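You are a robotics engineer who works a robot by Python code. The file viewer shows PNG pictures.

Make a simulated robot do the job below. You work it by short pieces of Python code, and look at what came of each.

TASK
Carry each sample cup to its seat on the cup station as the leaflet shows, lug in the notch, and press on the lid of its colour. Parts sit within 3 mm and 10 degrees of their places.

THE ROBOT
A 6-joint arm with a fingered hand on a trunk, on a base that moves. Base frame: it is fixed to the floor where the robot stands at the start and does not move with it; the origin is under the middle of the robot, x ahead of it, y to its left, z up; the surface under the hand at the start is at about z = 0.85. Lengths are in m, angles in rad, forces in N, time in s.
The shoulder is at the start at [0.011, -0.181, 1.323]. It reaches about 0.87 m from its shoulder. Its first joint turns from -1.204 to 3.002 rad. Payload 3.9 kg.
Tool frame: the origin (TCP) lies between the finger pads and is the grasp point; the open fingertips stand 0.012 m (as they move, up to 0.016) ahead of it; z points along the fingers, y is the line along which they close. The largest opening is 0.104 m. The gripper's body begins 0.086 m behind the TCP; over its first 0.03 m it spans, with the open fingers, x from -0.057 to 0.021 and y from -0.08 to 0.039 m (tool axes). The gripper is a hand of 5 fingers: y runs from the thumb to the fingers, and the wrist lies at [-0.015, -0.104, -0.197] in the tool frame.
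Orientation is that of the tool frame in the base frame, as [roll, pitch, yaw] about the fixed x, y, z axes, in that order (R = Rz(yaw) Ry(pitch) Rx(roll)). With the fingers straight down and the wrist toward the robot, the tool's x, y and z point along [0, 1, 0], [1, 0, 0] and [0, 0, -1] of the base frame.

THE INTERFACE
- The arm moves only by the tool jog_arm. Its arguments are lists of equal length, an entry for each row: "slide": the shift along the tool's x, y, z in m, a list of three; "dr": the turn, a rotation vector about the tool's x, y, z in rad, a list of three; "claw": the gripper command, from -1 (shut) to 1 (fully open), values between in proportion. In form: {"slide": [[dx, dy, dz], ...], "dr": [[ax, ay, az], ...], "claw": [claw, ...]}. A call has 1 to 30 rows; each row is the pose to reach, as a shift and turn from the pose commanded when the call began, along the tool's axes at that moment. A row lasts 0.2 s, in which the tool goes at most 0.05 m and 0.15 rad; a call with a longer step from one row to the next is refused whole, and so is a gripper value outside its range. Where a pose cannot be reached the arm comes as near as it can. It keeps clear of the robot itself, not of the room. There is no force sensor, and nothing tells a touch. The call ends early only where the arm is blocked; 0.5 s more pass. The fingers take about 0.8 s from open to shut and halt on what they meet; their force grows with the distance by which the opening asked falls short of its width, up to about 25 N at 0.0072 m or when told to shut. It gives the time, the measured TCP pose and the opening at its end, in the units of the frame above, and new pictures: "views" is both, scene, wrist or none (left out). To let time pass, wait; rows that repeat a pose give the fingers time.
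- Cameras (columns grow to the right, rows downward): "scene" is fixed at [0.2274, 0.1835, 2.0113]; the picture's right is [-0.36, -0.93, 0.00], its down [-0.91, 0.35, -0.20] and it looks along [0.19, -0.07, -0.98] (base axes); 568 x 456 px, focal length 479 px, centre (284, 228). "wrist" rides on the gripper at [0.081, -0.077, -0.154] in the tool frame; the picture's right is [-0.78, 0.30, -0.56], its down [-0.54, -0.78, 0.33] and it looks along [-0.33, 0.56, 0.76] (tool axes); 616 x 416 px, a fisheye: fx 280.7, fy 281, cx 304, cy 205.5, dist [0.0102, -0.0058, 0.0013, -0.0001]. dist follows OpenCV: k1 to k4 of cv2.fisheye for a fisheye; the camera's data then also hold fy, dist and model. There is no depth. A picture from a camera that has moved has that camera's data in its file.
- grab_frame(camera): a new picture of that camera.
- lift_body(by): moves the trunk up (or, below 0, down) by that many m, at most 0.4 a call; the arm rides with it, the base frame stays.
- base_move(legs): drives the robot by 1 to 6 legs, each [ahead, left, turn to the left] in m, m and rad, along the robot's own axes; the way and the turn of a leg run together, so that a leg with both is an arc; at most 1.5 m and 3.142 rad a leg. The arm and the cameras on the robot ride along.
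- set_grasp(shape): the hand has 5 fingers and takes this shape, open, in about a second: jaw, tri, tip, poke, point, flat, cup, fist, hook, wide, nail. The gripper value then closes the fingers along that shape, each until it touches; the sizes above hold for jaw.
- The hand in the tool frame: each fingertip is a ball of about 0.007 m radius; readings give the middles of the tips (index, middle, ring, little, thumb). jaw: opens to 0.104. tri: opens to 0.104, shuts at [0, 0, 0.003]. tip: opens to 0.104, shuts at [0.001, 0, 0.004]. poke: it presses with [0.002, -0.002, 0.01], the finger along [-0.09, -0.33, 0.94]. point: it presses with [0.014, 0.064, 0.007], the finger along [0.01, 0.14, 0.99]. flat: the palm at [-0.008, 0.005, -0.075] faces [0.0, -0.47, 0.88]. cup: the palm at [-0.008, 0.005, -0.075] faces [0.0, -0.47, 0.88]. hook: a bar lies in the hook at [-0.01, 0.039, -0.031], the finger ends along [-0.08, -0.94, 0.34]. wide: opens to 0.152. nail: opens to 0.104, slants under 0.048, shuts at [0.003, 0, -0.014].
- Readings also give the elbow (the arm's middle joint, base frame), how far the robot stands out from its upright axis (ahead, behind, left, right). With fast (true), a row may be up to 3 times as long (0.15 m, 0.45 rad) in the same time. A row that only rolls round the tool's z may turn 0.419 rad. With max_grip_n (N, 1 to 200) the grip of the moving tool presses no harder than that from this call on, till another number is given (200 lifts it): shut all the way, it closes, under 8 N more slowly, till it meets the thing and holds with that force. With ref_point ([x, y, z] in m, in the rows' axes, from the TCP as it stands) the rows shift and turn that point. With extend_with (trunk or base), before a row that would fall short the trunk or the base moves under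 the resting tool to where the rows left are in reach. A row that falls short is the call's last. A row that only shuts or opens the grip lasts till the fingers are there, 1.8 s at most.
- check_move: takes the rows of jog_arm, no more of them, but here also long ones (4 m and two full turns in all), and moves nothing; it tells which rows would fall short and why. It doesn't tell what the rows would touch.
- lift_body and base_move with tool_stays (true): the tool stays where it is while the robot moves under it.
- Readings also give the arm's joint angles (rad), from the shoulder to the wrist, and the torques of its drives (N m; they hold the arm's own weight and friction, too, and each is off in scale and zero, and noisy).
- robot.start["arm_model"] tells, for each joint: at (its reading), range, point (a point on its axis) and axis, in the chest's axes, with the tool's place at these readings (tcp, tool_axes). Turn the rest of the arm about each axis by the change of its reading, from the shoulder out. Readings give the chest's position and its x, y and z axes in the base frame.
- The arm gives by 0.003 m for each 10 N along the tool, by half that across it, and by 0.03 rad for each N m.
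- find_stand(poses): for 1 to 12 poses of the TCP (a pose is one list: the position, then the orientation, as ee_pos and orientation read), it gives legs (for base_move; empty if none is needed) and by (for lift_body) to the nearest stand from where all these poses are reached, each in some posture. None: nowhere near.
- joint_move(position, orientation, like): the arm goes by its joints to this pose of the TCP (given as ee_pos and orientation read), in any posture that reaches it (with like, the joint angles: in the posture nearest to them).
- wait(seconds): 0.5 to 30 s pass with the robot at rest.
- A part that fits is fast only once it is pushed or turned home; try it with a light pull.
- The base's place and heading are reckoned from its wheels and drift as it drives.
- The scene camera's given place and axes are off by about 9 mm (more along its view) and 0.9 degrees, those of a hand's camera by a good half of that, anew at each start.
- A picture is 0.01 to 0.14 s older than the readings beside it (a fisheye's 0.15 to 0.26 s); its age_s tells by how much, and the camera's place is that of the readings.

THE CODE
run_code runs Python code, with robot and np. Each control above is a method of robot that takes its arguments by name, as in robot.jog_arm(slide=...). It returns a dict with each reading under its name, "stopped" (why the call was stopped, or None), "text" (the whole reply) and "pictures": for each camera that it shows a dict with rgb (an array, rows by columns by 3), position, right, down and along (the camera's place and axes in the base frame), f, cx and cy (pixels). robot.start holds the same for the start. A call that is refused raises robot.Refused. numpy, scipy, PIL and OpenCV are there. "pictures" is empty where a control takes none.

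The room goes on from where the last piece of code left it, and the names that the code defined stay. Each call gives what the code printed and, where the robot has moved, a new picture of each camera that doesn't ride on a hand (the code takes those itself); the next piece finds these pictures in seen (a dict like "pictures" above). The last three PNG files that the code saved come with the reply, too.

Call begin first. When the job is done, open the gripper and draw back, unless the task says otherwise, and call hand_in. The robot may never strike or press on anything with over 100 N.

Request:
begin()

```text
The code runs in /workdir/runs/start0.
time_s: 0.0
ee_pos: [0.4991, -0.1816, 1.0648]
orientation: [-3.141, -0.004, 1.568]
width: 0.1038
shape: jaw
fingertips: [[0.006, 0.058, 0.0032], [-0.011, 0.0594, 0.0035], [-0.0279, 0.059, 0.0], [-0.0424, 0.0567, -0.0188], [0.0002, -0.0591, 0.0019]]
joint angles: [0.482, 0.321, 0.0, 1.976, -2.817, 1.789, -3.012]
joint torques: [14.26, 3.74, -0.19, 5.12, 0.37, -0.54, -0.16]
elbow: [0.1828, -0.2863, 1.0566]
trunk travel left (down, up): [-0.425, 0.032]
robot x, y, heading: [-0.0008, 0.0021, 0.005]
stands out: [0.575, 0.313, 0.284, 0.351]
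chest position: [-0.0268, -0.0022, 1.3229]
chest axes: [[1.0, 0.0, -0.0044], [0.0, 1.0, 0.0024], [0.0044, -0.0024, 1.0]]
at 0 s; pictures: scene
```

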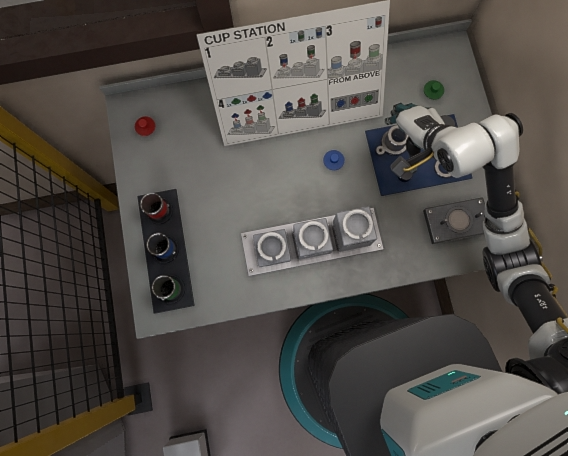

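```python
from PIL import Image
import cv2, json
print({k:(v if k not in('pictures',) else list(v.keys())) for k,v in robot.start.items()})
p=robot.start['pictures']['scene']
print({k:v for k,v in p.items() if k!='rgb'})
def save(a,name,s=1,box=None):
    im=Image.fromarray(a)
    if box: im=im.crop(box)
    im=im.resize((int(im.width*s),int(im.height*s)),Image.LANCZOS); im.save(name)
save(p['rgb'],'a.png',5,(190,0,400,150))
save(p['rgb'],'b.png',3,(100,70,500,340))
w=robot.grab_frame(camera='wrist')
print(w.keys()); pw=w['pictures']['wrist']
print({k:v for k,v in pw.items() if k!='rgb'})
save(pw['rgb'],'c.png',2)
```

```text
{'stopped': None, 'text': 'time_s: 0.0\nee_pos: [0.4991, -0.1816, 1.0648]\norientation: [-3.141, -0.004, 1.568]\nwidth: 0.1038\nshape: jaw\nfingertips: [[0.006, 0.058, 0.0032], [-0.011, 0.0594, 0.0035], [-0.0279, 0.059, 0.0], [-0.0424, 0.0567, -0.0188], [0.0002, -0.0591, 0.0019]]\njoint angles: [0.482, 0.321, 0.0, 1.976, -2.817, 1.789, -3.012]\njoint torques: [14.26, 3.74, -0.19, 5.12, 0.37, -0.54, -0.16]\nelbow: [0.1828, -0.2863, 1.0566]\ntrunk travel left (down, up): [-0.425, 0.032]\nrobot x, y, heading: [-0.0008, 0.0021, 0.005]\nstands out: [0.575, 0.313, 0.284, 0.351]\nchest position: [-0.0268, -0.0022, 1.3229]\nchest axes: [[1.0, 0.0, -0.0044], [0.0, 1.0, 0.0024], [0.0044, -0.0024, 1.0]]', 'time_s': 0.0, 'ee_pos': [0.4991, -0.1816, 1.0648], 'orientation': [-3.141, -0.004, 1.568], 'width': 0.1038, 'shape': 'jaw', 'fingertips': [[0.006, 0.058, 0.0032], [-0.011, 0.0594, 0.0035], [-0.0279, 0.059, 0.0], [-0.0424, 0.0567, -0.0188], [0.0002, -0.0591, 0.0019]], 'joint angles': [0.482, 0.321, 0.0, 1.976, -2.817, 1.789, -3.012], 'joint torques': [14.26, 3.74, -0.19, 5.12, 0.37, -0.54, -0.16], 'elbow': [0.1828, -0.2863, 1.0566], 'trunk travel left (down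, up)': [-0.425, 0.032], 'robot x, y, heading': [-0.0008, 0.0021, 0.005], 'stands out': [0.575, 0.313, 0.284, 0.351], 'chest position': [-0.0268, -0.0022, 1.3229], 'chest axes': [[1.0, 0.0, -0.0044], [0.0, 1.0, 0.0024], [0.0044, -0.0024, 1.0]], 'pictures': ['scene', 'wrist'], 'arm_model': {'at': [0.48171, 0.32114, 0.0, 1.97659, -2.81783, 1.78826, -3.01279], 'range': [[-1.15192, 2.96706], [-0.40143, 2.56563], [0.0, 0.0], [0.03491, 2.51327], [-2.86234, 2.86234], [-2.00713, 2.00713], [-3.00197, 3.00197]], 'point': [[0.0387, -0.1084, 0.0013], [0.0387, -0.1781, 0.0015], [0.0825, -0.2096, -0.0819], [0.211, -0.2832, -0.2625], [0.2956, -0.2796, -0.2066], [0.4212, -0.1923, -0.0553], [0.4545, -0.1925, -0.0991]], 'axis': [[0.0, -1.0, 0.0024], [-0.8857, -0.0011, -0.4642], [0.0, 0.0, 0.0], [-0.1465, -0.9482, 0.2819], [0.64, 0.1264, 0.7579], [-0.1011, 0.9917, -0.08], [0.6057, -0.0025, -0.7957]], 'slides': [False, False, False, False, False, False, False], 'tcp': [0.5266, -0.1779, -0.2521], 'tool_axes': [[0.0012, 1.0, -0.0022], [1.0, -0.0011, 0.0049], [0.0049, -0.0022, -1.0]]}}
{'position': array([0.2274, 0.1835, 2.0113]), 'right': array([-0.3601, -0.9329,  0.    ]), 'down': array([-0.9137,  0.3526, -0.2021]), 'along': array([ 0.1886, -0.0728, -0.9794]), 'f': 478.7, 'cx': 284.0, 'cy': 228.0, 'age_s': 0.045}
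dict_keys(['stopped', 'text', 'taken', 'pictures'])
{'position': array([ 0.4226, -0.1028,  1.219 ]), 'right': array([ 0.2963, -0.7777,  0.5544]), 'down': array([-0.7764, -0.5342, -0.3345]), 'along': array([ 0.5562, -0.3312, -0.7621]), 'f': 280.7, 'cx': 304.0, 'cy': 205.5, 'fy': 281.0, 'dist': array([ 0.0102, -0.0058,  0.0013, -0.0001]), 'model': 'fisheye', 'age_s': 0.239}
at 0 s; pictures: a.png, b.png, c.png
```

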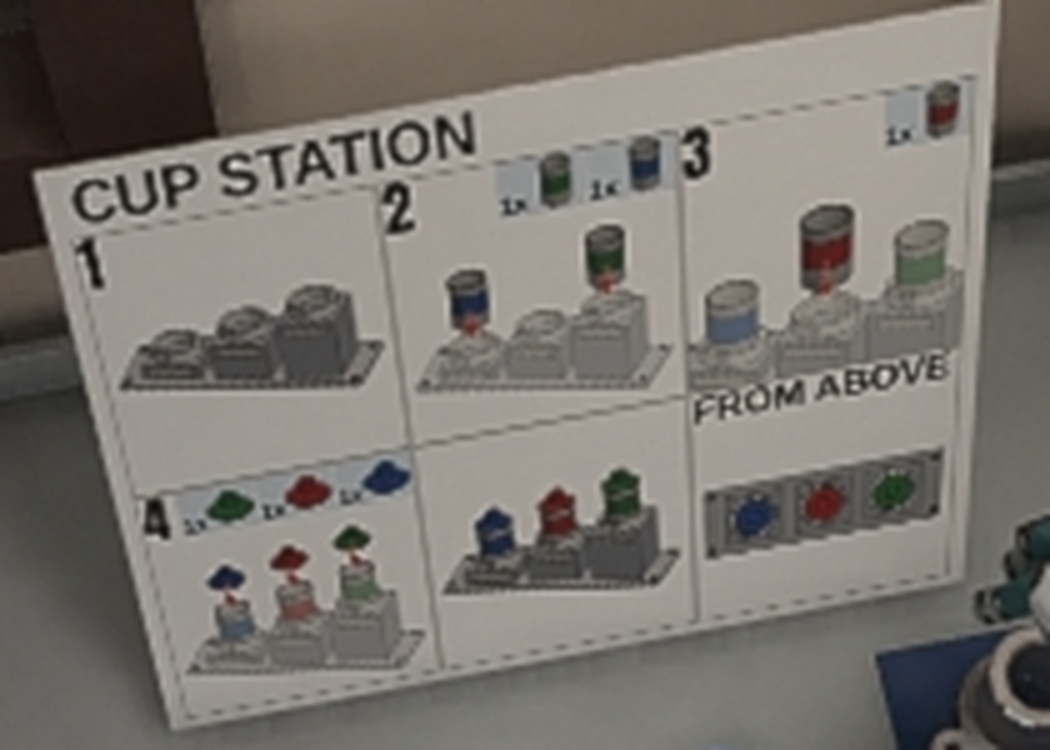

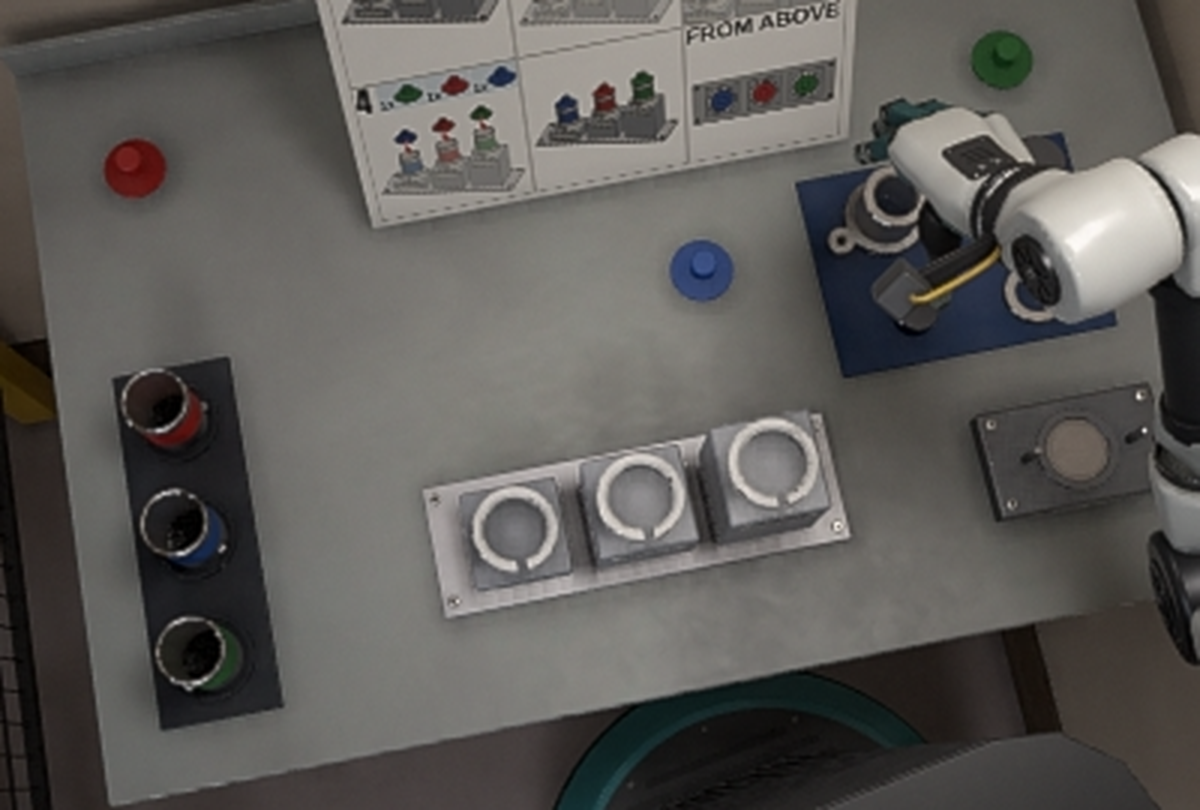

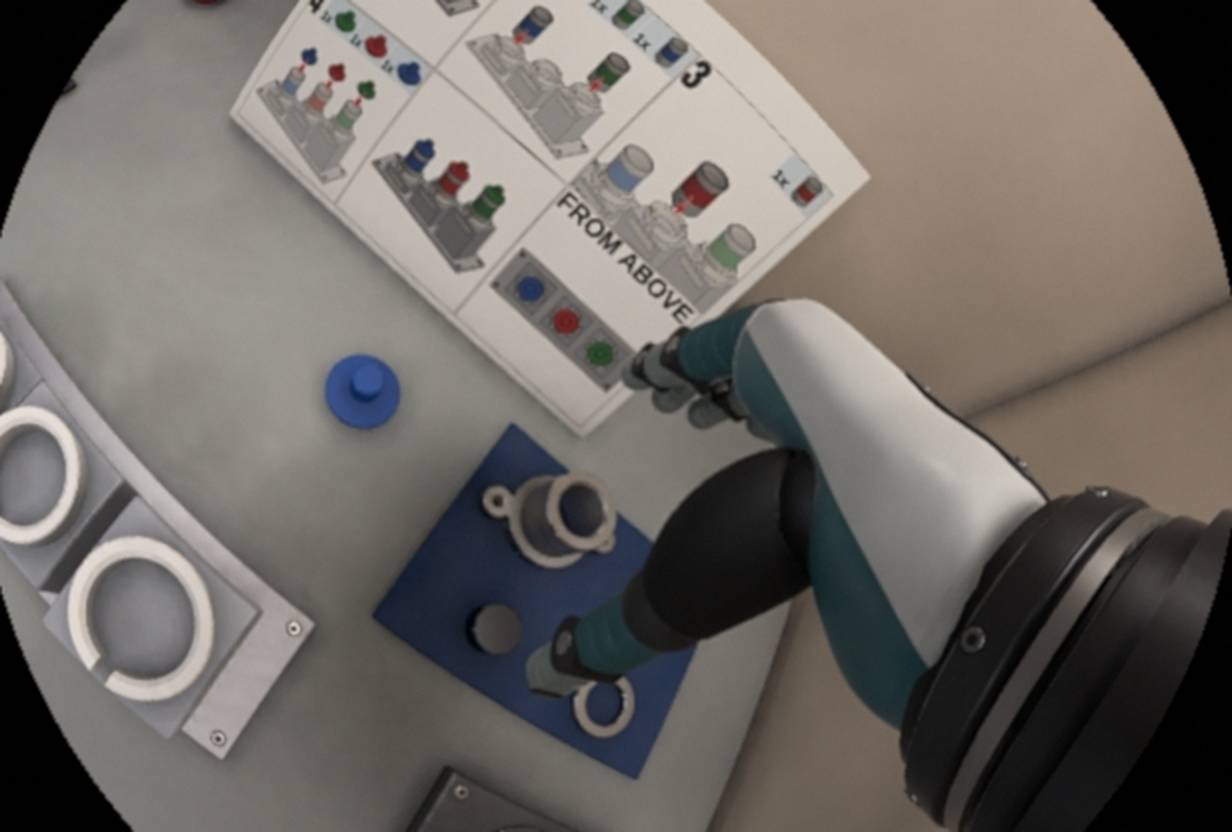

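```python
from scipy.spatial.transform import Rotation as Rot
def ray(p,u,v):
    x=(u-p['cx'])/p['f']; y=(v-p['cy'])/p.get('fy',p['f'])
    if p.get('model')=='fisheye':
        td=np.hypot(x,y); t=td; k=p['dist']
        for _ in range(10):
            t=td/(1+k[0]*t**2+k[1]*t**4+k[2]*t**6+k[3]*t**8)
        d=np.array([np.sin(t)*x/max(td,1e-9),np.sin(t)*y/max(td,1e-9),np.cos(t)])
    else: d=np.array([x,y,1.])
    d=d[0]*np.array(p['right'])+d[1]*np.array(p['down'])+d[2]*np.array(p['along'])
    return d/np.linalg.norm(d)
def onz(p,u,v,z):
    d=ray(p,u,v); o=np.array(p['position']); return o+d*(z-o[2])/d[2]
def proj(p,P):
    P=np.asarray(P,float); q=P-np.array(p['position'])
    x=q@np.array(p['right']); y=q@np.array(p['down']); z=q@np.array(p['along'])
    if p.get('model')=='fisheye':
        r=np.hypot(x,y); t=np.arctan2(r,z); k=p['dist']
        td=t*(1+k[0]*t**2+k[1]*t**4+k[2]*t**6+k[3]*t**8)
        s=td/np.maximum(r,1e-9)
        return np.stack([p['cx']+p['f']*x*s,p['cy']+p['fy']*y*s],-1)
    return np.stack([p['cx']+p['f']*x/z,p['cy']+p['f']*y/z],-1)
def ortho(p,cx,cy,z,half=0.1,n=800,grid=0.02,halfy=None):
    # top view: up=+x, left=+y
    hy=halfy or half; m=int(n*hy/half)
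    xs=cx+half-(np.arange(n)+.5)*2*half/n; ys=cy+hy-(np.arange(m)+.5)*2*half/n
    X,Y=np.meshgrid(xs,ys,indexing='ij'); P=np.stack([X,Y,np.full_like(X,z)],-1)
    uv=proj(p,P).astype(np.float32)
    im=cv2.remap(p['rgb'],uv[...,0],uv[...,1],cv2.INTER_CUBIC)
    if grid:
        for gx in np.arange(np.ceil((cx-half)/grid),np.floor((cx+half)/grid)+1)*grid:
            r=int((cx+half-gx)/(2*half)*n); cv2.line(im,(0,r),(12,r),(255,255,0),1); cv2.putText(im,'%.2f'%gx,(14,r+4),0,0.4,(255,255,0),1)
            for gy in np.arange(np.ceil((cy-hy)/grid),np.floor((cy+hy)/grid)+1)*grid:
                c=int((cy+hy-gy)/(2*half)*n); cv2.circle(im,(c,r),1,(255,255,0),-1)
        for gy in np.arange(np.ceil((cy-hy)/grid),np.floor((cy+hy)/grid)+1)*grid:
            c=int((cy+hy-gy)/(2*half)*n); cv2.line(im,(c,0),(c,12),(255,255,0),1); cv2.putText(im,'%.2f'%gy,(c-16,26),0,0.4,(255,255,0),1)
    return im
S0=robot.start['pictures']['scene']; W0=pw
Image.fromarray(ortho(S0,0.5,0.15,0.85,0.4,900,0.05,0.62)).save('a.png')
for n,(u,v) in dict(redlid=(145,126),bluelid=(334,160),greenlid=(434,90),red=(157,210),blue=(164,250),green=(170,290),s1=(272,246),s2=(313,236),s3=(355,226)).items():
    print(n,onz(S0,u,v,0.85).round(3))
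print(onz(W0,181,195,0.85))
save(S0['rgb'],'b.png',8,(125,180,205,315))
```

```text
redlid [0.832 0.336 0.85 ]
bluelid [ 0.57  -0.086  0.85 ]
greenlid [ 0.655 -0.405  0.85 ]
red [0.608 0.376 0.85 ]
blue [0.506 0.392 0.85 ]
green [0.408 0.409 0.85 ]
s1 [0.42  0.141 0.85 ]
s2 [0.406 0.038 0.85 ]
s3 [ 0.392 -0.069  0.85 ]
[ 0.58677681 -0.08304342  0.85      ]
at 0 s; pictures: a.png, b.png
```

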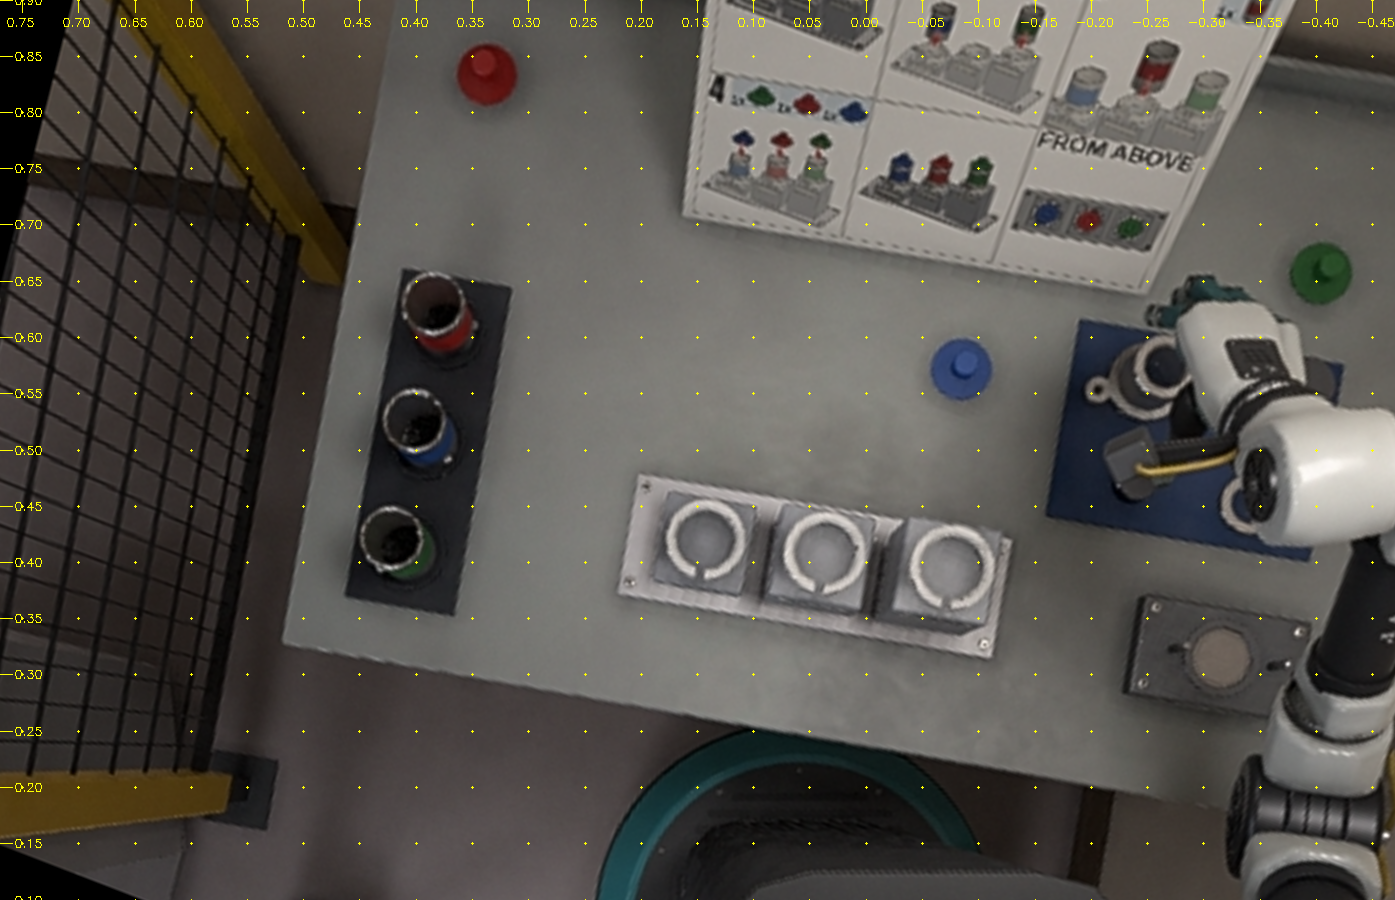

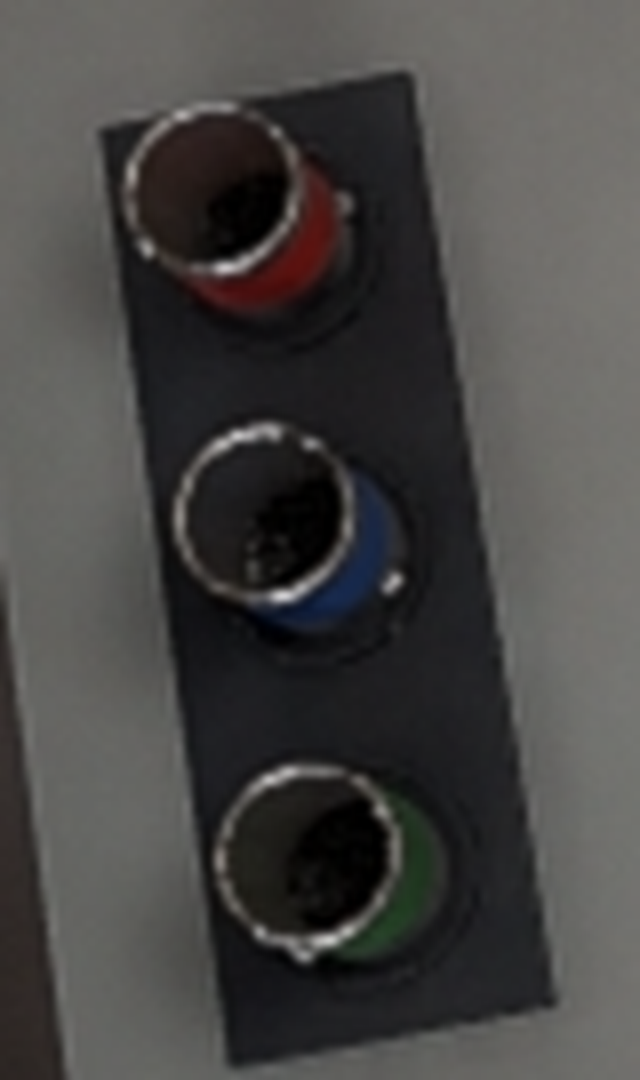

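```python
Image.fromarray(ortho(S0,0.4,0.2,0.0,0.8,900,0.1,1.1)).save('a.png')
def Rm(o): return Rot.from_euler('xyz',o).as_matrix()
def eul(R): return Rot.from_matrix(R).as_euler('xyz')
R0=np.array([[0,1,0],[1,0,0],[0,0,-1.]]).T
def Rz(a): return Rot.from_euler('z',a).as_matrix()
def pose(p,R): return list(map(float,p))+list(map(float,eul(R)))
for nm,P in dict(red=[0.6,0.37,0.92],green=[0.41,0.40,0.92],rl=[0.83,0.336,0.87],gl=[0.655,-0.405,0.87],bl=[0.58,-0.085,0.87],s1=[.42,.14,.95],s3=[.39,-.06,1.0]).items():
    for a in (-45,0,45,90,135):
        r=robot.find_stand(poses=[pose(P,Rz(np.radians(a))@R0)])
        print(nm,a,r['text'].replace('\n',' | '))
```

```text
red -45 legs: [[0.0, 0.225, 0.0], [0.0, 0.0, 0.524]] | by: -0.2
red 0 legs: [[0.0, 0.3, 0.0], [0.0, 0.0, 0.262]] | by: -0.1
red 45 legs: [[0.0, 0.15, 0.0], [0.0, 0.0, 0.524]] | by: -0.1
red 90 legs: [[0.075, 0.075, 0.0], [0.0, 0.0, 0.524]] | by: -0.2
red 135 legs: [[0.075, 0.075, 0.0], [0.0, 0.0, 1.047]] | by: -0.2
green -45 legs: [[-0.075, 0.15, 0.0], [0.0, 0.0, 1.047]] | by: 0.0
green 0 legs: [[0.0, 0.0, 1.047]] | by: -0.1
green 45 legs: [[-0.15, 0.3, 0.0], [0.0, 0.0, 0.262]] | by: 0.0
green 90 legs: [[0.0, 0.15, 0.0], [0.0, 0.0, 0.524]] | by: 0.0
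green 135 legs: [[0.0, 0.225, 0.0], [0.0, 0.0, 0.524]] | by: 0.0
rl -45 legs: [[0.075, 0.225, 0.0], [0.0, 0.0, 1.047]] | by: -0.3
rl 0 legs: [[0.15, 0.225, 0.0], [0.0, 0.0, 0.524]] | by: -0.2
rl 45 legs: [[0.15, 0.225, 0.0], [0.0, 0.0, 0.524]] | by: -0.2
rl 90 legs: [[0.15, 0.225, 0.0], [0.0, 0.0, 0.524]] | by: -0.2
rl 135 legs: None | by: None
gl -45 legs: [] | by: -0.3
gl 0 legs: [[0.075, 0.0, 0.0]] | by: -0.2
gl 45 legs: [[0.075, -0.075, 0.0]] | by: -0.3
gl 90 legs: [[0.075, -0.075, 0.0]] | by: -0.3
gl 135 legs: [[0.075, -0.075, 0.0], [0.0, 0.0, 0.524]] | by: -0.2
bl -45 legs: [[0.0, 0.075, 0.0]] | by: -0.1
bl 0 legs: [[0.0, 0.0, 0.262]] | by: 0.0
bl 45 legs: [] | by: -0.1
bl 90 legs: [[0.075, 0.0, 0.0]] | by: -0.1
bl 135 legs: [[0.075, 0.075, 0.0], [0.0, 0.0, 0.262]] | by: -0.2
s1 -45 legs: [[-0.075, 0.3, 0.0]] | by: 0.0
s1 0 legs: [[-0.15, 0.075, 0.0], [0.0, 0.0, 0.262]] | by: 0.0
s1 45 legs: [[0.0, 0.15, 0.0]] | by: 0.0
s1 90 legs: [[0.0, 0.0, 0.262]] | by: 0.0
s1 135 legs: [[0.0, 0.075, 0.0], [0.0, 0.0, 0.524]] | by: 0.0
s3 -45 legs: [[0.0, 0.15, 0.0]] | by: 0.0
s3 0 legs: [[0.0, 0.15, 0.0]] | by: 0.0
s3 45 legs: [] | by: 0.0
s3 90 legs: [] | by: 0.0
s3 135 legs: [[0.0, 0.075, 0.0], [0.0, 0.0, 0.262]] | by: 0.0
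at 0 s; pictures: scene, a.png
```

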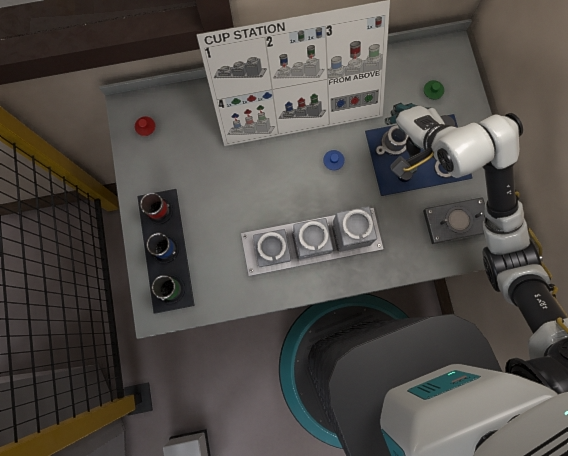

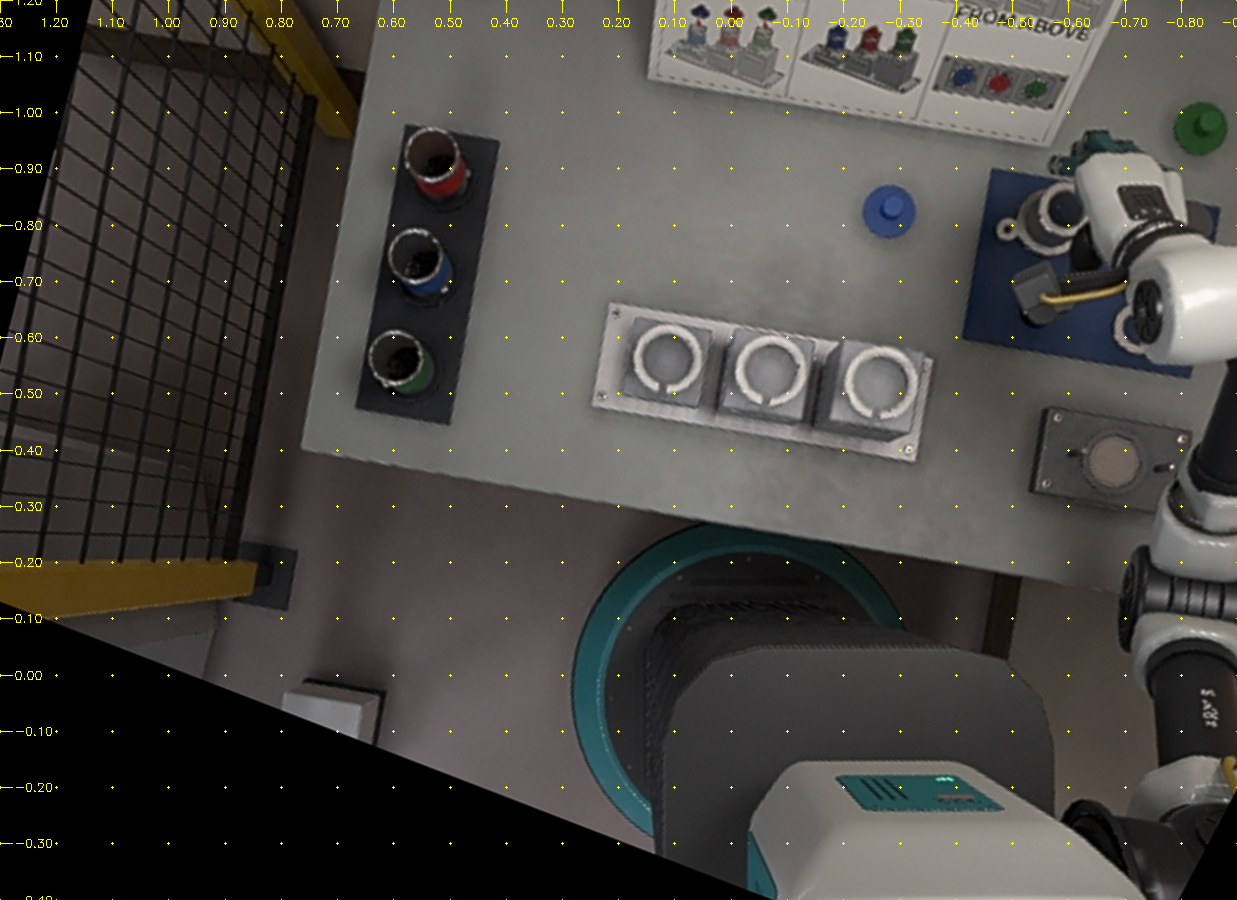

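```python
AM=robot.start['arm_model']
q_at=np.array(AM['at']); rng=np.array(AM['range']); pts=np.array(AM['point']); axs=np.array(AM['axis'])
axs=axs/np.maximum(np.linalg.norm(axs,axis=1,keepdims=True),1e-9)
T_tcp=np.array(AM['tcp']); T_ax=np.array(AM['tool_axes']).T
U,_,Vt=np.linalg.svd(T_ax); T_ax=U@Vt
J=[0,1,3,4,5,6]
def rod(a,t):
    K=np.array([[0,-a[2],a[1]],[a[2],0,-a[0]],[-a[1],a[0],0]]); return np.eye(3)+np.sin(t)*K+(1-np.cos(t))*K@K
def fk(q,full=False):
    R=np.eye(3); t=np.zeros(3); P=[];A=[]
    for i in J:
        P.append(R@pts[i]+t); A.append(R@axs[i])
        Ri=rod(axs[i],q[i]-q_at[i]); ti=pts[i]-Ri@pts[i]
        t=R@ti+t; R=R@Ri
    p=R@T_tcp+t; Rt=R@T_ax
    return (p,Rt,np.array(P),np.array(A)) if full else (p,Rt)
def ik(p,R,q0,it=60):
    q=np.array(q0,float)
    for k in range(it):
        pp,RR,P,A=fk(q,True)
        e=np.r_[p-pp,0.3*Rot.from_matrix(R@RR.T).as_rotvec()]
        if np.linalg.norm(e)<2e-4: return q
        Jm=np.r_[np.cross(A,pp-P).T,0.3*A.T]
        dq=Jm.T@np.linalg.solve(Jm@Jm.T+1e-4*np.eye(6),e)
        m=np.abs(dq).max()
        if m>0.4: dq*=0.4/m
        q[J]+=dq; q=np.clip(q,rng[:,0],rng[:,1])
    return None
def margin(q): return min(np.min(q[J]-rng[J,0]),np.min(rng[J,1]-q[J]))
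def allik(p,R,n=25,seed=0):
    rs=np.random.RandomState(seed); out=[]
    for k in range(n):
        q=ik(p,R,rng[:,0]+rs.rand(7)*(rng[:,1]-rng[:,0]),40)
        if q is not None and not any(np.abs(q-o).max()<0.1 for o in out): out.append(q)
    return out
def tochest(P,R,bx,by,bh,dz):
    Rc=Rz(bh); c=np.array([bx,by,1.323+dz])+Rc@np.array([-0.026,-0.004,0])
    return Rc.T@(np.array(P)-c),Rc.T@R
import time; t=time.time()
for q in allik(T_tcp,T_ax,40): print(q.round(2),margin(q).round(2),fk(q,True)[2][2].round(2))
print(time.time()-t)
print(robot.check_move(slide=[[0,0,0]],dr=[[0,0,0]],claw=[1])['text'])
```

```text
[ 0.48 -0.21  0.    2.   -0.21 -1.82 -0.09] 0.18 [ 0.22 -0.11 -0.27]
1.3017842769622803
every row is in reach
fingertips at the last pose, as now bent (base frame): [[0.556, -0.176, 1.064], [0.557, -0.193, 1.063], [0.557, -0.21, 1.067], [0.555, -0.225, 1.086], [0.439, -0.182, 1.065]]
at 0 s; pictures: scene
```

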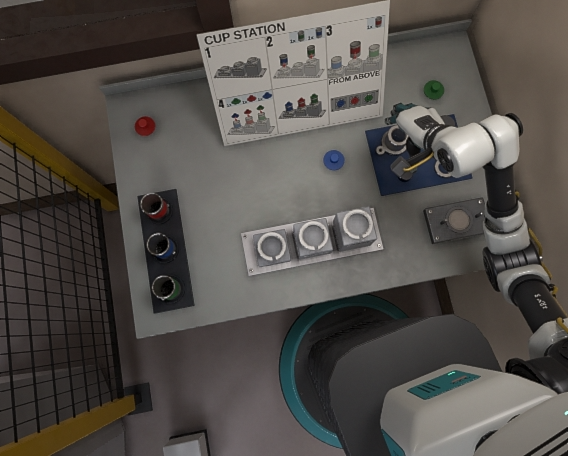

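```python
qA=np.array([0.48,0.32,0,1.97,-2.6,1.7,-2.6]); qA2=np.array([0.48,0.32,0,1.97,2.6,1.7,2.6]); qA3=np.array([0.48,0.32,0,1.97,-2.6,1.7,2.6]); qB=np.array([0.48,0,0,1.9,-0.2,-1.7,0])
def reach(p,R):
    s=''
    for n,q0 in (('A',qA),('B',qB)):
        q=ik(np.array(p),R,q0,25)
        s+= n if (q is not None and margin(q)>0.08) else '.'
    return s
t=time.time()
for z in (-0.40,-0.28):
  for a in (-45,0,45,90):
    print('z',z,'yaw',a,' y from 0.2 to -0.6')
    for x in (0.7,0.6,0.5,0.4,0.3):
        print(x,' '.join(reach([x,y,z],Rz(np.radians(a))@R0) for y in np.arange(0.2,-0.61,-0.1)))
print(time.time()-t)
```

```text
z -0.4 yaw -45  y from 0.2 to -0.6
0.7 .. .. .. .B .B .B .B .. ..
0.6 .. .. .. .. .B .B .B .B .B
0.5 .. .. .. .. .B .B .B AB AB
0.4 .. .. .. .. .. .B AB AB AB
0.3 .. .. .. .. .. .B .. .. ..
z -0.4 yaw 0  y from 0.2 to -0.6
0.7 .. .. .. .B .B .B .B .. ..
0.6 .. .. .. .B .B .B .B .B ..
0.5 .. .. .. .. .B .B .B .B .B
0.4 .. .. .. .. AB AB AB .. ..
0.3 .. .. .. .. .. .B .. .. ..
z -0.4 yaw 45  y from 0.2 to -0.6
0.7 .. .. .B .B .B .. .. .. ..
0.6 .. .. .. .B .B .B .B .. ..
0.5 .. .. .. .B .B .B .B .B ..
0.4 .. .. .. .B .B .B .B .B .B
0.3 .. .. .. .. .. .. .. .. ..
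z -0.4 yaw 90  y from 0.2 to -0.6
0.7 .. .. .. .. .. .. .. .. ..
0.6 .. .. .B .B .B .. .. .. ..
0.5 .. .. .. .. .. .B .B .. ..
0.4 .. .. .. .. .B .B .B .B ..
0.3 .. .. .. .. .B .B .B .B .B
z -0.28 yaw -45  y from 0.2 to -0.6
0.7 .. .. .. .. .B .B .B .B ..
0.6 .. .. .. .. .B .B .B .B .B
0.5 .. .. .. .. .. .B AB AB AB
0.4 .. .. .. .. .. .. AB .. ..
0.3 .. .. .. .. .. .. .. .. ..
z -0.28 yaw 0  y from 0.2 to -0.6
0.7 .. .. .. .B .B .B .B .. ..
0.6 .. .. .. .. .B .B .B .B .B
0.5 .. .. .. .. .B AB .B .B .B
0.4 .. .. .. .. A. A. .. .. ..
0.3 .. .. .. .. .. .. .. .. ..
z -0.28 yaw 45  y from 0.2 to -0.6
0.7 .. .. .B .B .B .B .. .. ..
0.6 .. .. .. .B .B .B .B .. ..
0.5 .. .. .. .. .B .B .B .B ..
0.4 .. .. .. .. .B .. .. .. .B
0.3 .. .. .. .. .. .. .. .. ..
z -0.28 yaw 90  y from 0.2 to -0.6
0.7 .. .. .. .. .. .. .. .. ..
0.6 .. .. .B .. .. .. .. .. ..
0.5 .. .. .. .. .. .. .. .. ..
0.4 .. .. .. .. .. .B .B .. ..
0.3 .. .. .. .. .. .. .. .. .B
13.078181505203247
at 0 s; pictures: none, as the robot has not moved
```

```python
r=robot.base_move(legs=[[0,0.2,0]]); print(r['text'])
w=robot.grab_frame(camera='wrist')['pictures']['wrist']; save(w['rgb'],'a.png',2)
LOG=[]
W1=w
```

```text
time_s: 1.8
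ee_pos: [0.4971, 0.0098, 1.0641]
orientation: [-3.139, -0.009, 1.568]
width: 0.1038
shape: jaw
fingertips: [[0.006, 0.058, 0.0032], [-0.011, 0.0594, 0.0035], [-0.0279, 0.059, 0.0], [-0.0424, 0.0567, -0.0188], [0.0002, -0.0591, 0.0019]]
joint angles: [0.482, 0.328, 0.0, 1.974, -2.812, 1.787, -3.011]
joint torques: [14.69, 2.49, 0.06, 5.24, 0.45, -0.53, -0.15]
elbow: [0.1808, -0.0921, 1.0584]
trunk travel left (down, up): [-0.425, 0.032]
robot x, y, heading: [-0.0019, 0.2009, 0.002]
stands out: [0.575, 0.313, 0.284, 0.356]
chest position: [-0.0286, 0.1902, 1.3211]
chest axes: [[1.0, 0.0008, -0.0044], [-0.0008, 1.0, 0.0054], [0.0044, -0.0054, 1.0]]
at 2 s; pictures: scene, a.png
```

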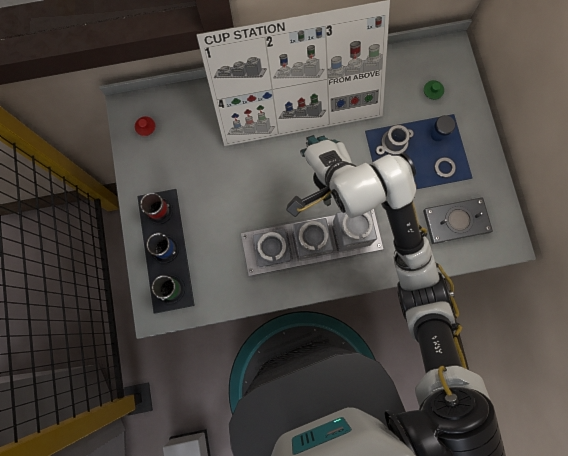

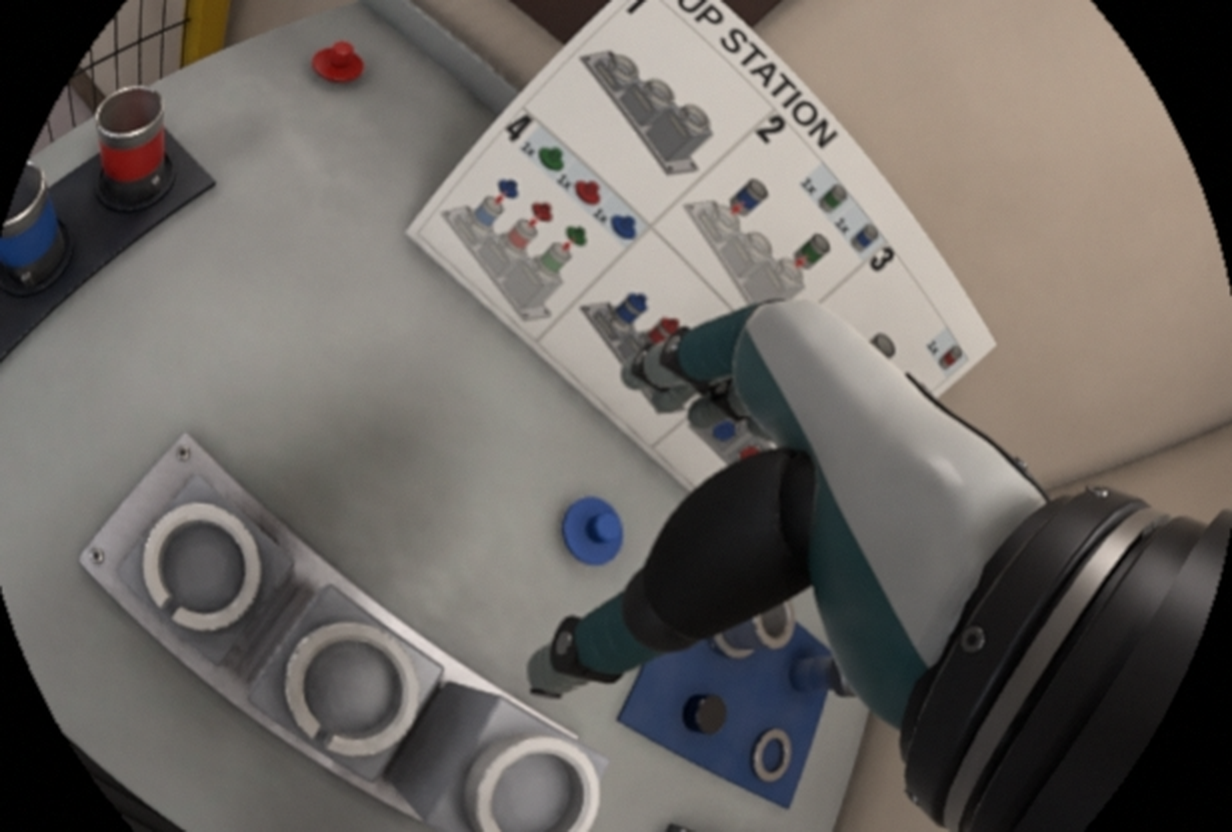

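```python
ST=r
def upd(r):
    global ST
    if 'ee_pos' in r: ST=r
    return r
def chest():
    return np.array(ST['chest position']),np.array(ST['chest axes']).T
def c2w(p,R=None):
    c,Rc=chest(); return (c+Rc@p) if R is None else (c+Rc@p,Rc@R)
def w2c(p,R):
    c,Rc=chest(); return Rc.T@(np.array(p)-c),Rc.T@R
def cur(): return np.array(ST['ee_pos']),Rm(ST['orientation'])
qn=np.array(ST['joint angles'])
print(c2w(*fk(qn))[0],ST['ee_pos'])
pt=np.array([0.5,-0.08,1.10]); qt=ik(*w2c(pt,R0),qB); print(qt)
for s in np.linspace(0,1,11):
    q=qn+(qt-qn)*s; p,R,P,A=fk(q,True); print(q.round(2),c2w(p).round(3),c2w(P[-1]).round(3))
```

```text
[0.49699167 0.01204188 1.06548586] [0.4971, 0.0098, 1.0641]
[ 0.53416417  0.21026639  0.          2.03754111  0.21863457 -1.91228487
  0.0975782 ]
[ 0.48  0.33  0.    1.97 -2.81  1.79 -3.01] [0.497 0.012 1.065] [ 0.426 -0.003  1.219]
[ 0.49  0.32  0.    1.98 -2.51  1.42 -2.7 ] [0.528 0.098 1.147] [0.421 0.016 1.25 ]
[ 0.49  0.3   0.    1.99 -2.21  1.05 -2.39] [0.519 0.15  1.267] [0.409 0.023 1.287]
[ 0.5   0.29  0.    1.99 -1.9   0.68 -2.08] [0.487 0.137 1.393] [0.394 0.013 1.322]
[ 0.5   0.28  0.    2.   -1.6   0.31 -1.77] [0.457 0.056 1.485] [ 0.383 -0.013  1.349]
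[ 0.51  0.27  0.    2.01 -1.3  -0.06 -1.46] [ 0.453 -0.06   1.514] [ 0.379 -0.048  1.361]
[ 0.51  0.26  0.    2.01 -0.99 -0.43 -1.15] [ 0.48  -0.165  1.471] [ 0.386 -0.083  1.356]
[ 0.52  0.25  0.    2.02 -0.69 -0.8  -0.83] [ 0.521 -0.22   1.376] [ 0.4   -0.107  1.337]
[ 0.52  0.23  0.    2.02 -0.39 -1.17 -0.52] [ 0.549 -0.211  1.262] [ 0.415 -0.117  1.308]
[ 0.53  0.22  0.    2.03 -0.08 -1.54 -0.21] [ 0.544 -0.153  1.163] [ 0.426 -0.111  1.278]
[ 0.53  0.21  0.    2.04  0.22 -1.91  0.1 ] [ 0.5  -0.08  1.1 ] [ 0.429 -0.095  1.253]
at 2 s; pictures: none, as the robot has not moved
```

```python
def jm(q):
    p,R=c2w(*fk(q))
    r=upd(robot.joint_move(position=list(map(float,p)),orientation=list(map(float,eul(R))),like=list(map(float,q))))
    print(r['time_s'],r['stopped'],r['ee_pos'],r['joint angles'],r['chest position'])
    return r
for s in (0.3,0.62,1.0):
    r=jm(qn+(qt-qn)*s)
    if r['stopped']: break
print(r['text'])
def wr(name=None,s=2):
    w=robot.grab_frame(camera='wrist')['pictures']['wrist']
    w['tcp']=cur(); w['st']=ST; LOG.append(w)
    if name: save(w['rgb'],name,s)
    return w
w=wr('a.png')
```

```text
5.0 None [0.4862, 0.1359, 1.3928] [0.497, 0.302, 0.0, 1.997, -1.902, 0.677, -2.065] [-0.029, 0.1953, 1.3217]
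10.1 None [0.487, -0.1758, 1.4564] [-0.525, 2.407, 0.0, 2.126, -0.356, -1.806, 0.613] [-0.0295, 0.194, 1.3212]
13.0 None [0.4997, -0.0759, 1.1002] [-0.632, 2.456, 0.0, 2.112, 0.539, -0.368, 1.963] [-0.0292, 0.1942, 1.3212]
time_s: 13.0
ee_pos: [0.4997, -0.0759, 1.1002]
orientation: [3.141, 0.003, 1.569]
width: 0.1036
shape: jaw
fingertips: [[0.006, 0.058, 0.0032], [-0.011, 0.0594, 0.0035], [-0.0279, 0.059, 0.0], [-0.0424, 0.0567, -0.0188], [0.0002, -0.0591, 0.0019]]
joint angles: [-0.632, 2.456, 0.0, 2.112, 0.539, -0.368, 1.963]
joint torques: [13.74, 6.32, -0.16, -2.99, -0.36, -0.12, -0.17]
elbow: [0.1854, -0.1932, 1.5102]
trunk travel left (down, up): [-0.425, 0.032]
robot x, y, heading: [-0.0019, 0.2012, 0.002]
stands out: [0.576, 0.313, 0.284, 0.472]
chest position: [-0.0292, 0.1942, 1.3212]
chest axes: [[1.0, 0.0008, -0.0046], [-0.0008, 1.0, 0.003], [0.0046, -0.003, 1.0]]
at 13 s; pictures: scene, a.png
```

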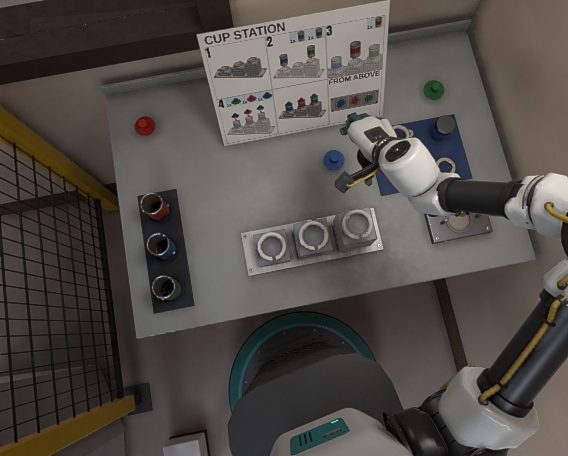

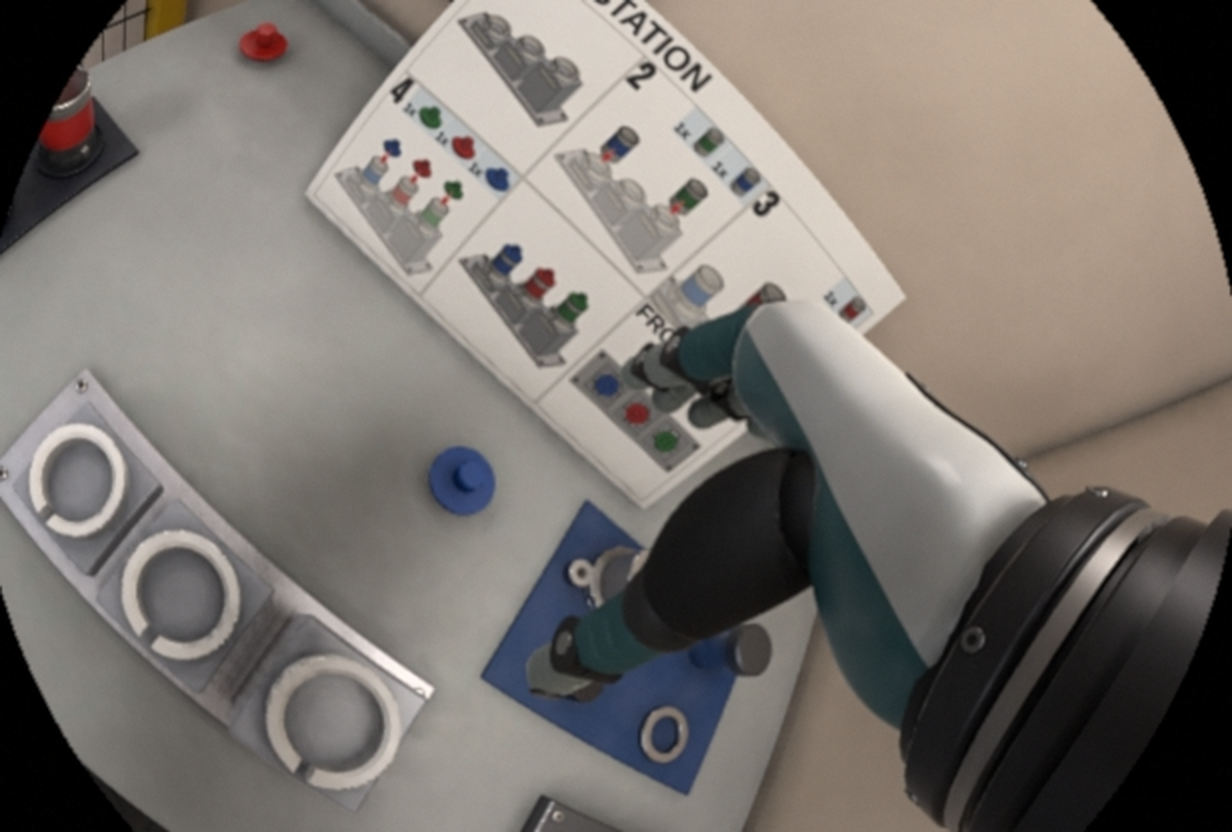

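```python
qC=np.array(ST['joint angles']); print(c2w(*fk(qC))[0])
qD=np.array([-0.6,2.3,0,2.0,-2.4,0.5,-1.2]);qE=np.array([-0.6,2.3,0,2.0,2.4,0.5,-1.2])
def reach(p,R):
    s=''
    for n,q0 in (('B',qB),('C',qC),('D',qD)):
        q=ik(np.array(p),R,q0,25)
        s+= n if (q is not None and margin(q)>0.06 and ((q[1]>1.3)==(n!='B'))) else '.'
    return s
for z in (-0.42,-0.28):
  for a in (-45,0,45,90):
    print('z',z,'yaw',a,' y from 0.2 to -0.6')
    for x in (0.7,0.6,0.5,0.4,0.3):
        print(x,' '.join(reach([x,y,z],Rz(np.radians(a))@R0) for y in np.arange(0.2,-0.61,-0.1)))
```

```text
[ 0.49762344 -0.07304252  1.10261119]
z -0.42 yaw -45  y from 0.2 to -0.6
0.7 ... ... ... B.. B.. B.. ... ... ...
0.6 ... ... ... ... B.. B.. B.. B.. B..
0.5 ... ... ... ... B.. B.. B.. B.. B..
0.4 ... ... ... ... ... B.. B.. BCD B.D
0.3 ... ... ... ... ... B.. B.D ... ...
z -0.42 yaw 0  y from 0.2 to -0.6
0.7 ... ... ... B.. B.. B.. ... ... ...
0.6 ... ... ... B.. B.. B.. B.. B.. ...
0.5 ... ... ... ... B.. B.. B.. B.. B..
0.4 ... ... ... ... B.. B.. BC. ..D .C.
0.3 ... ... ... ... B.. B.. ... ... ...
z -0.42 yaw 45  y from 0.2 to -0.6
0.7 ... ... ... B.. ... ... ... ... ...
0.6 ... ... B.. B.. B.. B.. B.. ... ...
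0.5 ... ... ... B.. B.. B.. B.. B.. ...
0.4 ... ... ... B.. B.. B.. BC. B.. B..
0.3 ... ... ... ... B.. ... ... ... .C.
z -0.42 yaw 90  y from 0.2 to -0.6
0.7 ... ... ... ... ... ... ... ... ...
0.6 ... ... B.. B.. B.. ... ... ... ...
0.5 ... ... B.. B.. B.. B.. B.. ... ...
0.4 ... ... ... ... B.. B.. B.. B.. ...
0.3 ... ... ... ... B.. B.. .C. B.. B..
z -0.28 yaw -45  y from 0.2 to -0.6
0.7 ... ... ... ... B.. B.. B.. B.. ...
0.6 ... ... ... ... B.. B.. B.. BCD B..
0.5 ... ... ... ... ... B.. BC. BCD BCD
0.4 ... ... ... ... ... B.. BCD ... ...
0.3 ... ... ... ... ... ... ... ... ...
z -0.28 yaw 0  y from 0.2 to -0.6
0.7 ... ... ... B.. B.. B.. B.. ... ...
0.6 ... ... ... ... B.. B.. B.. BC. B..
0.5 ... ... ... ... B.. BC. BCD BC. B..
0.4 ... ... ... ... B.. ..D ... ... ...
0.3 ... ... ... ... ... ... ... ... ...
z -0.28 yaw 45  y from 0.2 to -0.6
0.7 ... ... B.. B.. B.. B.. ... ... ...
0.6 ... ... ... B.. B.. B.. B.. ... ...
0.5 ... ... ... ... B.. BC. B.. B.. ...
0.4 ... ... ... ... BC. ... ... ... .C.
0.3 ... ... ... ... ... ... ... ... ...
z -0.28 yaw 90  y from 0.2 to -0.6
0.7 ... ... ... ... ... ... ... ... ...
0.6 ... ... B.. ... ... ... ... ... ...
0.5 ... ... ... ... ... .C. ... ... ...
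0.4 ... ... ... ... .C. B.. B.. ... ...
0.3 ... ... ... ... ... ... ... ... .C.
at 13 s; pictures: none, as the robot has not moved
```

```python
qn=np.array(ST['joint angles'])
for s in np.linspace(0,1,11):
    q=qn+(qt-qn)*s; p,R,P,A=fk(q,True); print(q.round(2),c2w(p).round(3),c2w(P[-1]).round(3),c2w(P[2]).round(3))
for q in allik(*w2c(*cur()),60): print(q.round(2))
```

```text
[-0.63  2.46  0.    2.11  0.54 -0.37  1.96] [ 0.498 -0.073  1.103] [ 0.426 -0.087  1.256] [ 0.186 -0.193  1.51 ]
[-0.52  2.23  0.    2.1   0.51 -0.52  1.78] [ 0.516 -0.137  1.144] [ 0.419 -0.136  1.284] [ 0.137 -0.245  1.483]
[-0.4   2.01  0.    2.1   0.47 -0.68  1.59] [ 0.519 -0.198  1.173] [ 0.406 -0.179  1.299] [ 0.092 -0.284  1.439]
[-0.28  1.78  0.    2.09  0.44 -0.83  1.4 ] [ 0.51  -0.249  1.186] [ 0.391 -0.213  1.302] [ 0.058 -0.307  1.38 ]
[-0.17  1.56  0.    2.08  0.41 -0.99  1.22] [ 0.496 -0.285  1.182] [ 0.379 -0.236  1.294] [ 0.039 -0.315  1.312]
[-0.05  1.33  0.    2.07  0.38 -1.14  1.03] [ 0.484 -0.302  1.165] [ 0.372 -0.246  1.279] [ 0.036 -0.305  1.242]
[ 0.07  1.11  0.    2.07  0.35 -1.29  0.84] [ 0.476 -0.297  1.14 ] [ 0.372 -0.241  1.261] [ 0.049 -0.28   1.176]
[ 0.18  0.88  0.    2.06  0.31 -1.45  0.66] [ 0.477 -0.27   1.114] [ 0.38  -0.222  1.245] [ 0.077 -0.24   1.121]
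[ 0.3   0.66  0.    2.05  0.28 -1.6   0.47] [ 0.483 -0.221  1.095] [ 0.395 -0.19   1.237] [ 0.115 -0.186  1.081]
[ 0.42  0.43  0.    2.04  0.25 -1.76  0.28] [ 0.493 -0.155  1.089] [ 0.412 -0.145  1.239] [ 0.158 -0.123  1.059]
[ 0.53  0.21  0.    2.04  0.22 -1.91  0.1 ] [ 0.499 -0.077  1.101] [ 0.428 -0.091  1.254] [ 0.199 -0.053  1.058]
[ 0.53  0.21  0.    2.04  0.21 -1.91  0.1 ]
[ 0.54  0.66  0.    1.86 -2.49  1.69 -2.97]
[-0.64  2.45  0.    2.1   0.53 -0.36  1.96]
at 13 s; pictures: none, as the robot has not moved
```

```python
qt=ik(*w2c([0.55,-0.05,1.06],R0),qB); print(qt)
for s in (0.33,0.66,1.0):
    q=qn+(qt-qn)*s; print(q.round(2))
    r=jm(q)
    if r['stopped'] or np.abs(np.array(r['joint angles'])-q).max()>0.3: break
print(r['text'])
```

```text
[ 0.57112188  0.06872119  0.          1.80541865  0.06820431 -1.72656606
  0.01628702]
[-0.23  1.67  0.    2.01  0.38 -0.82  1.32]
15.9 None [0.5164, -0.2878, 1.1902] [-0.23, 1.674, 0.0, 2.026, 0.391, -0.833, 1.319] [-0.0297, 0.193, 1.3214]
[ 0.16  0.88  0.    1.91  0.23 -1.26  0.68]
18.2 None [0.4969, -0.3141, 1.095] [0.162, 0.874, 0.0, 1.92, 0.22, -1.274, 0.679] [-0.0281, 0.1929, 1.3233]
[ 0.57  0.07  0.    1.81  0.07 -1.73  0.02]
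21.3 None [0.5522, -0.0506, 1.0626] [0.576, 0.068, 0.0, 1.812, 0.07, -1.733, 0.019] [-0.0285, 0.1943, 1.3218]
time_s: 21.3
ee_pos: [0.5522, -0.0506, 1.0626]
orientation: [3.141, -0.005, 1.57]
width: 0.1036
shape: jaw
fingertips: [[0.006, 0.058, 0.0032], [-0.011, 0.0594, 0.0035], [-0.0279, 0.059, 0.0], [-0.0424, 0.0567, -0.0188], [0.0002, -0.0591, 0.0019]]
joint angles: [0.576, 0.068, 0.0, 1.812, 0.07, -1.733, 0.019]
joint torques: [15.85, 2.82, -0.07, 6.27, -0.47, 0.74, -0.13]
elbow: [0.214, -0.0046, 1.0611]
trunk travel left (down, up): [-0.425, 0.032]
robot x, y, heading: [-0.0019, 0.2012, 0.002]
stands out: [0.628, 0.313, 0.284, 0.312]
chest position: [-0.0285, 0.1943, 1.3218]
chest axes: [[1.0, 0.0008, -0.0047], [-0.0008, 1.0, 0.0022], [0.0047, -0.0021, 1.0]]
at 21 s; pictures: scene
```

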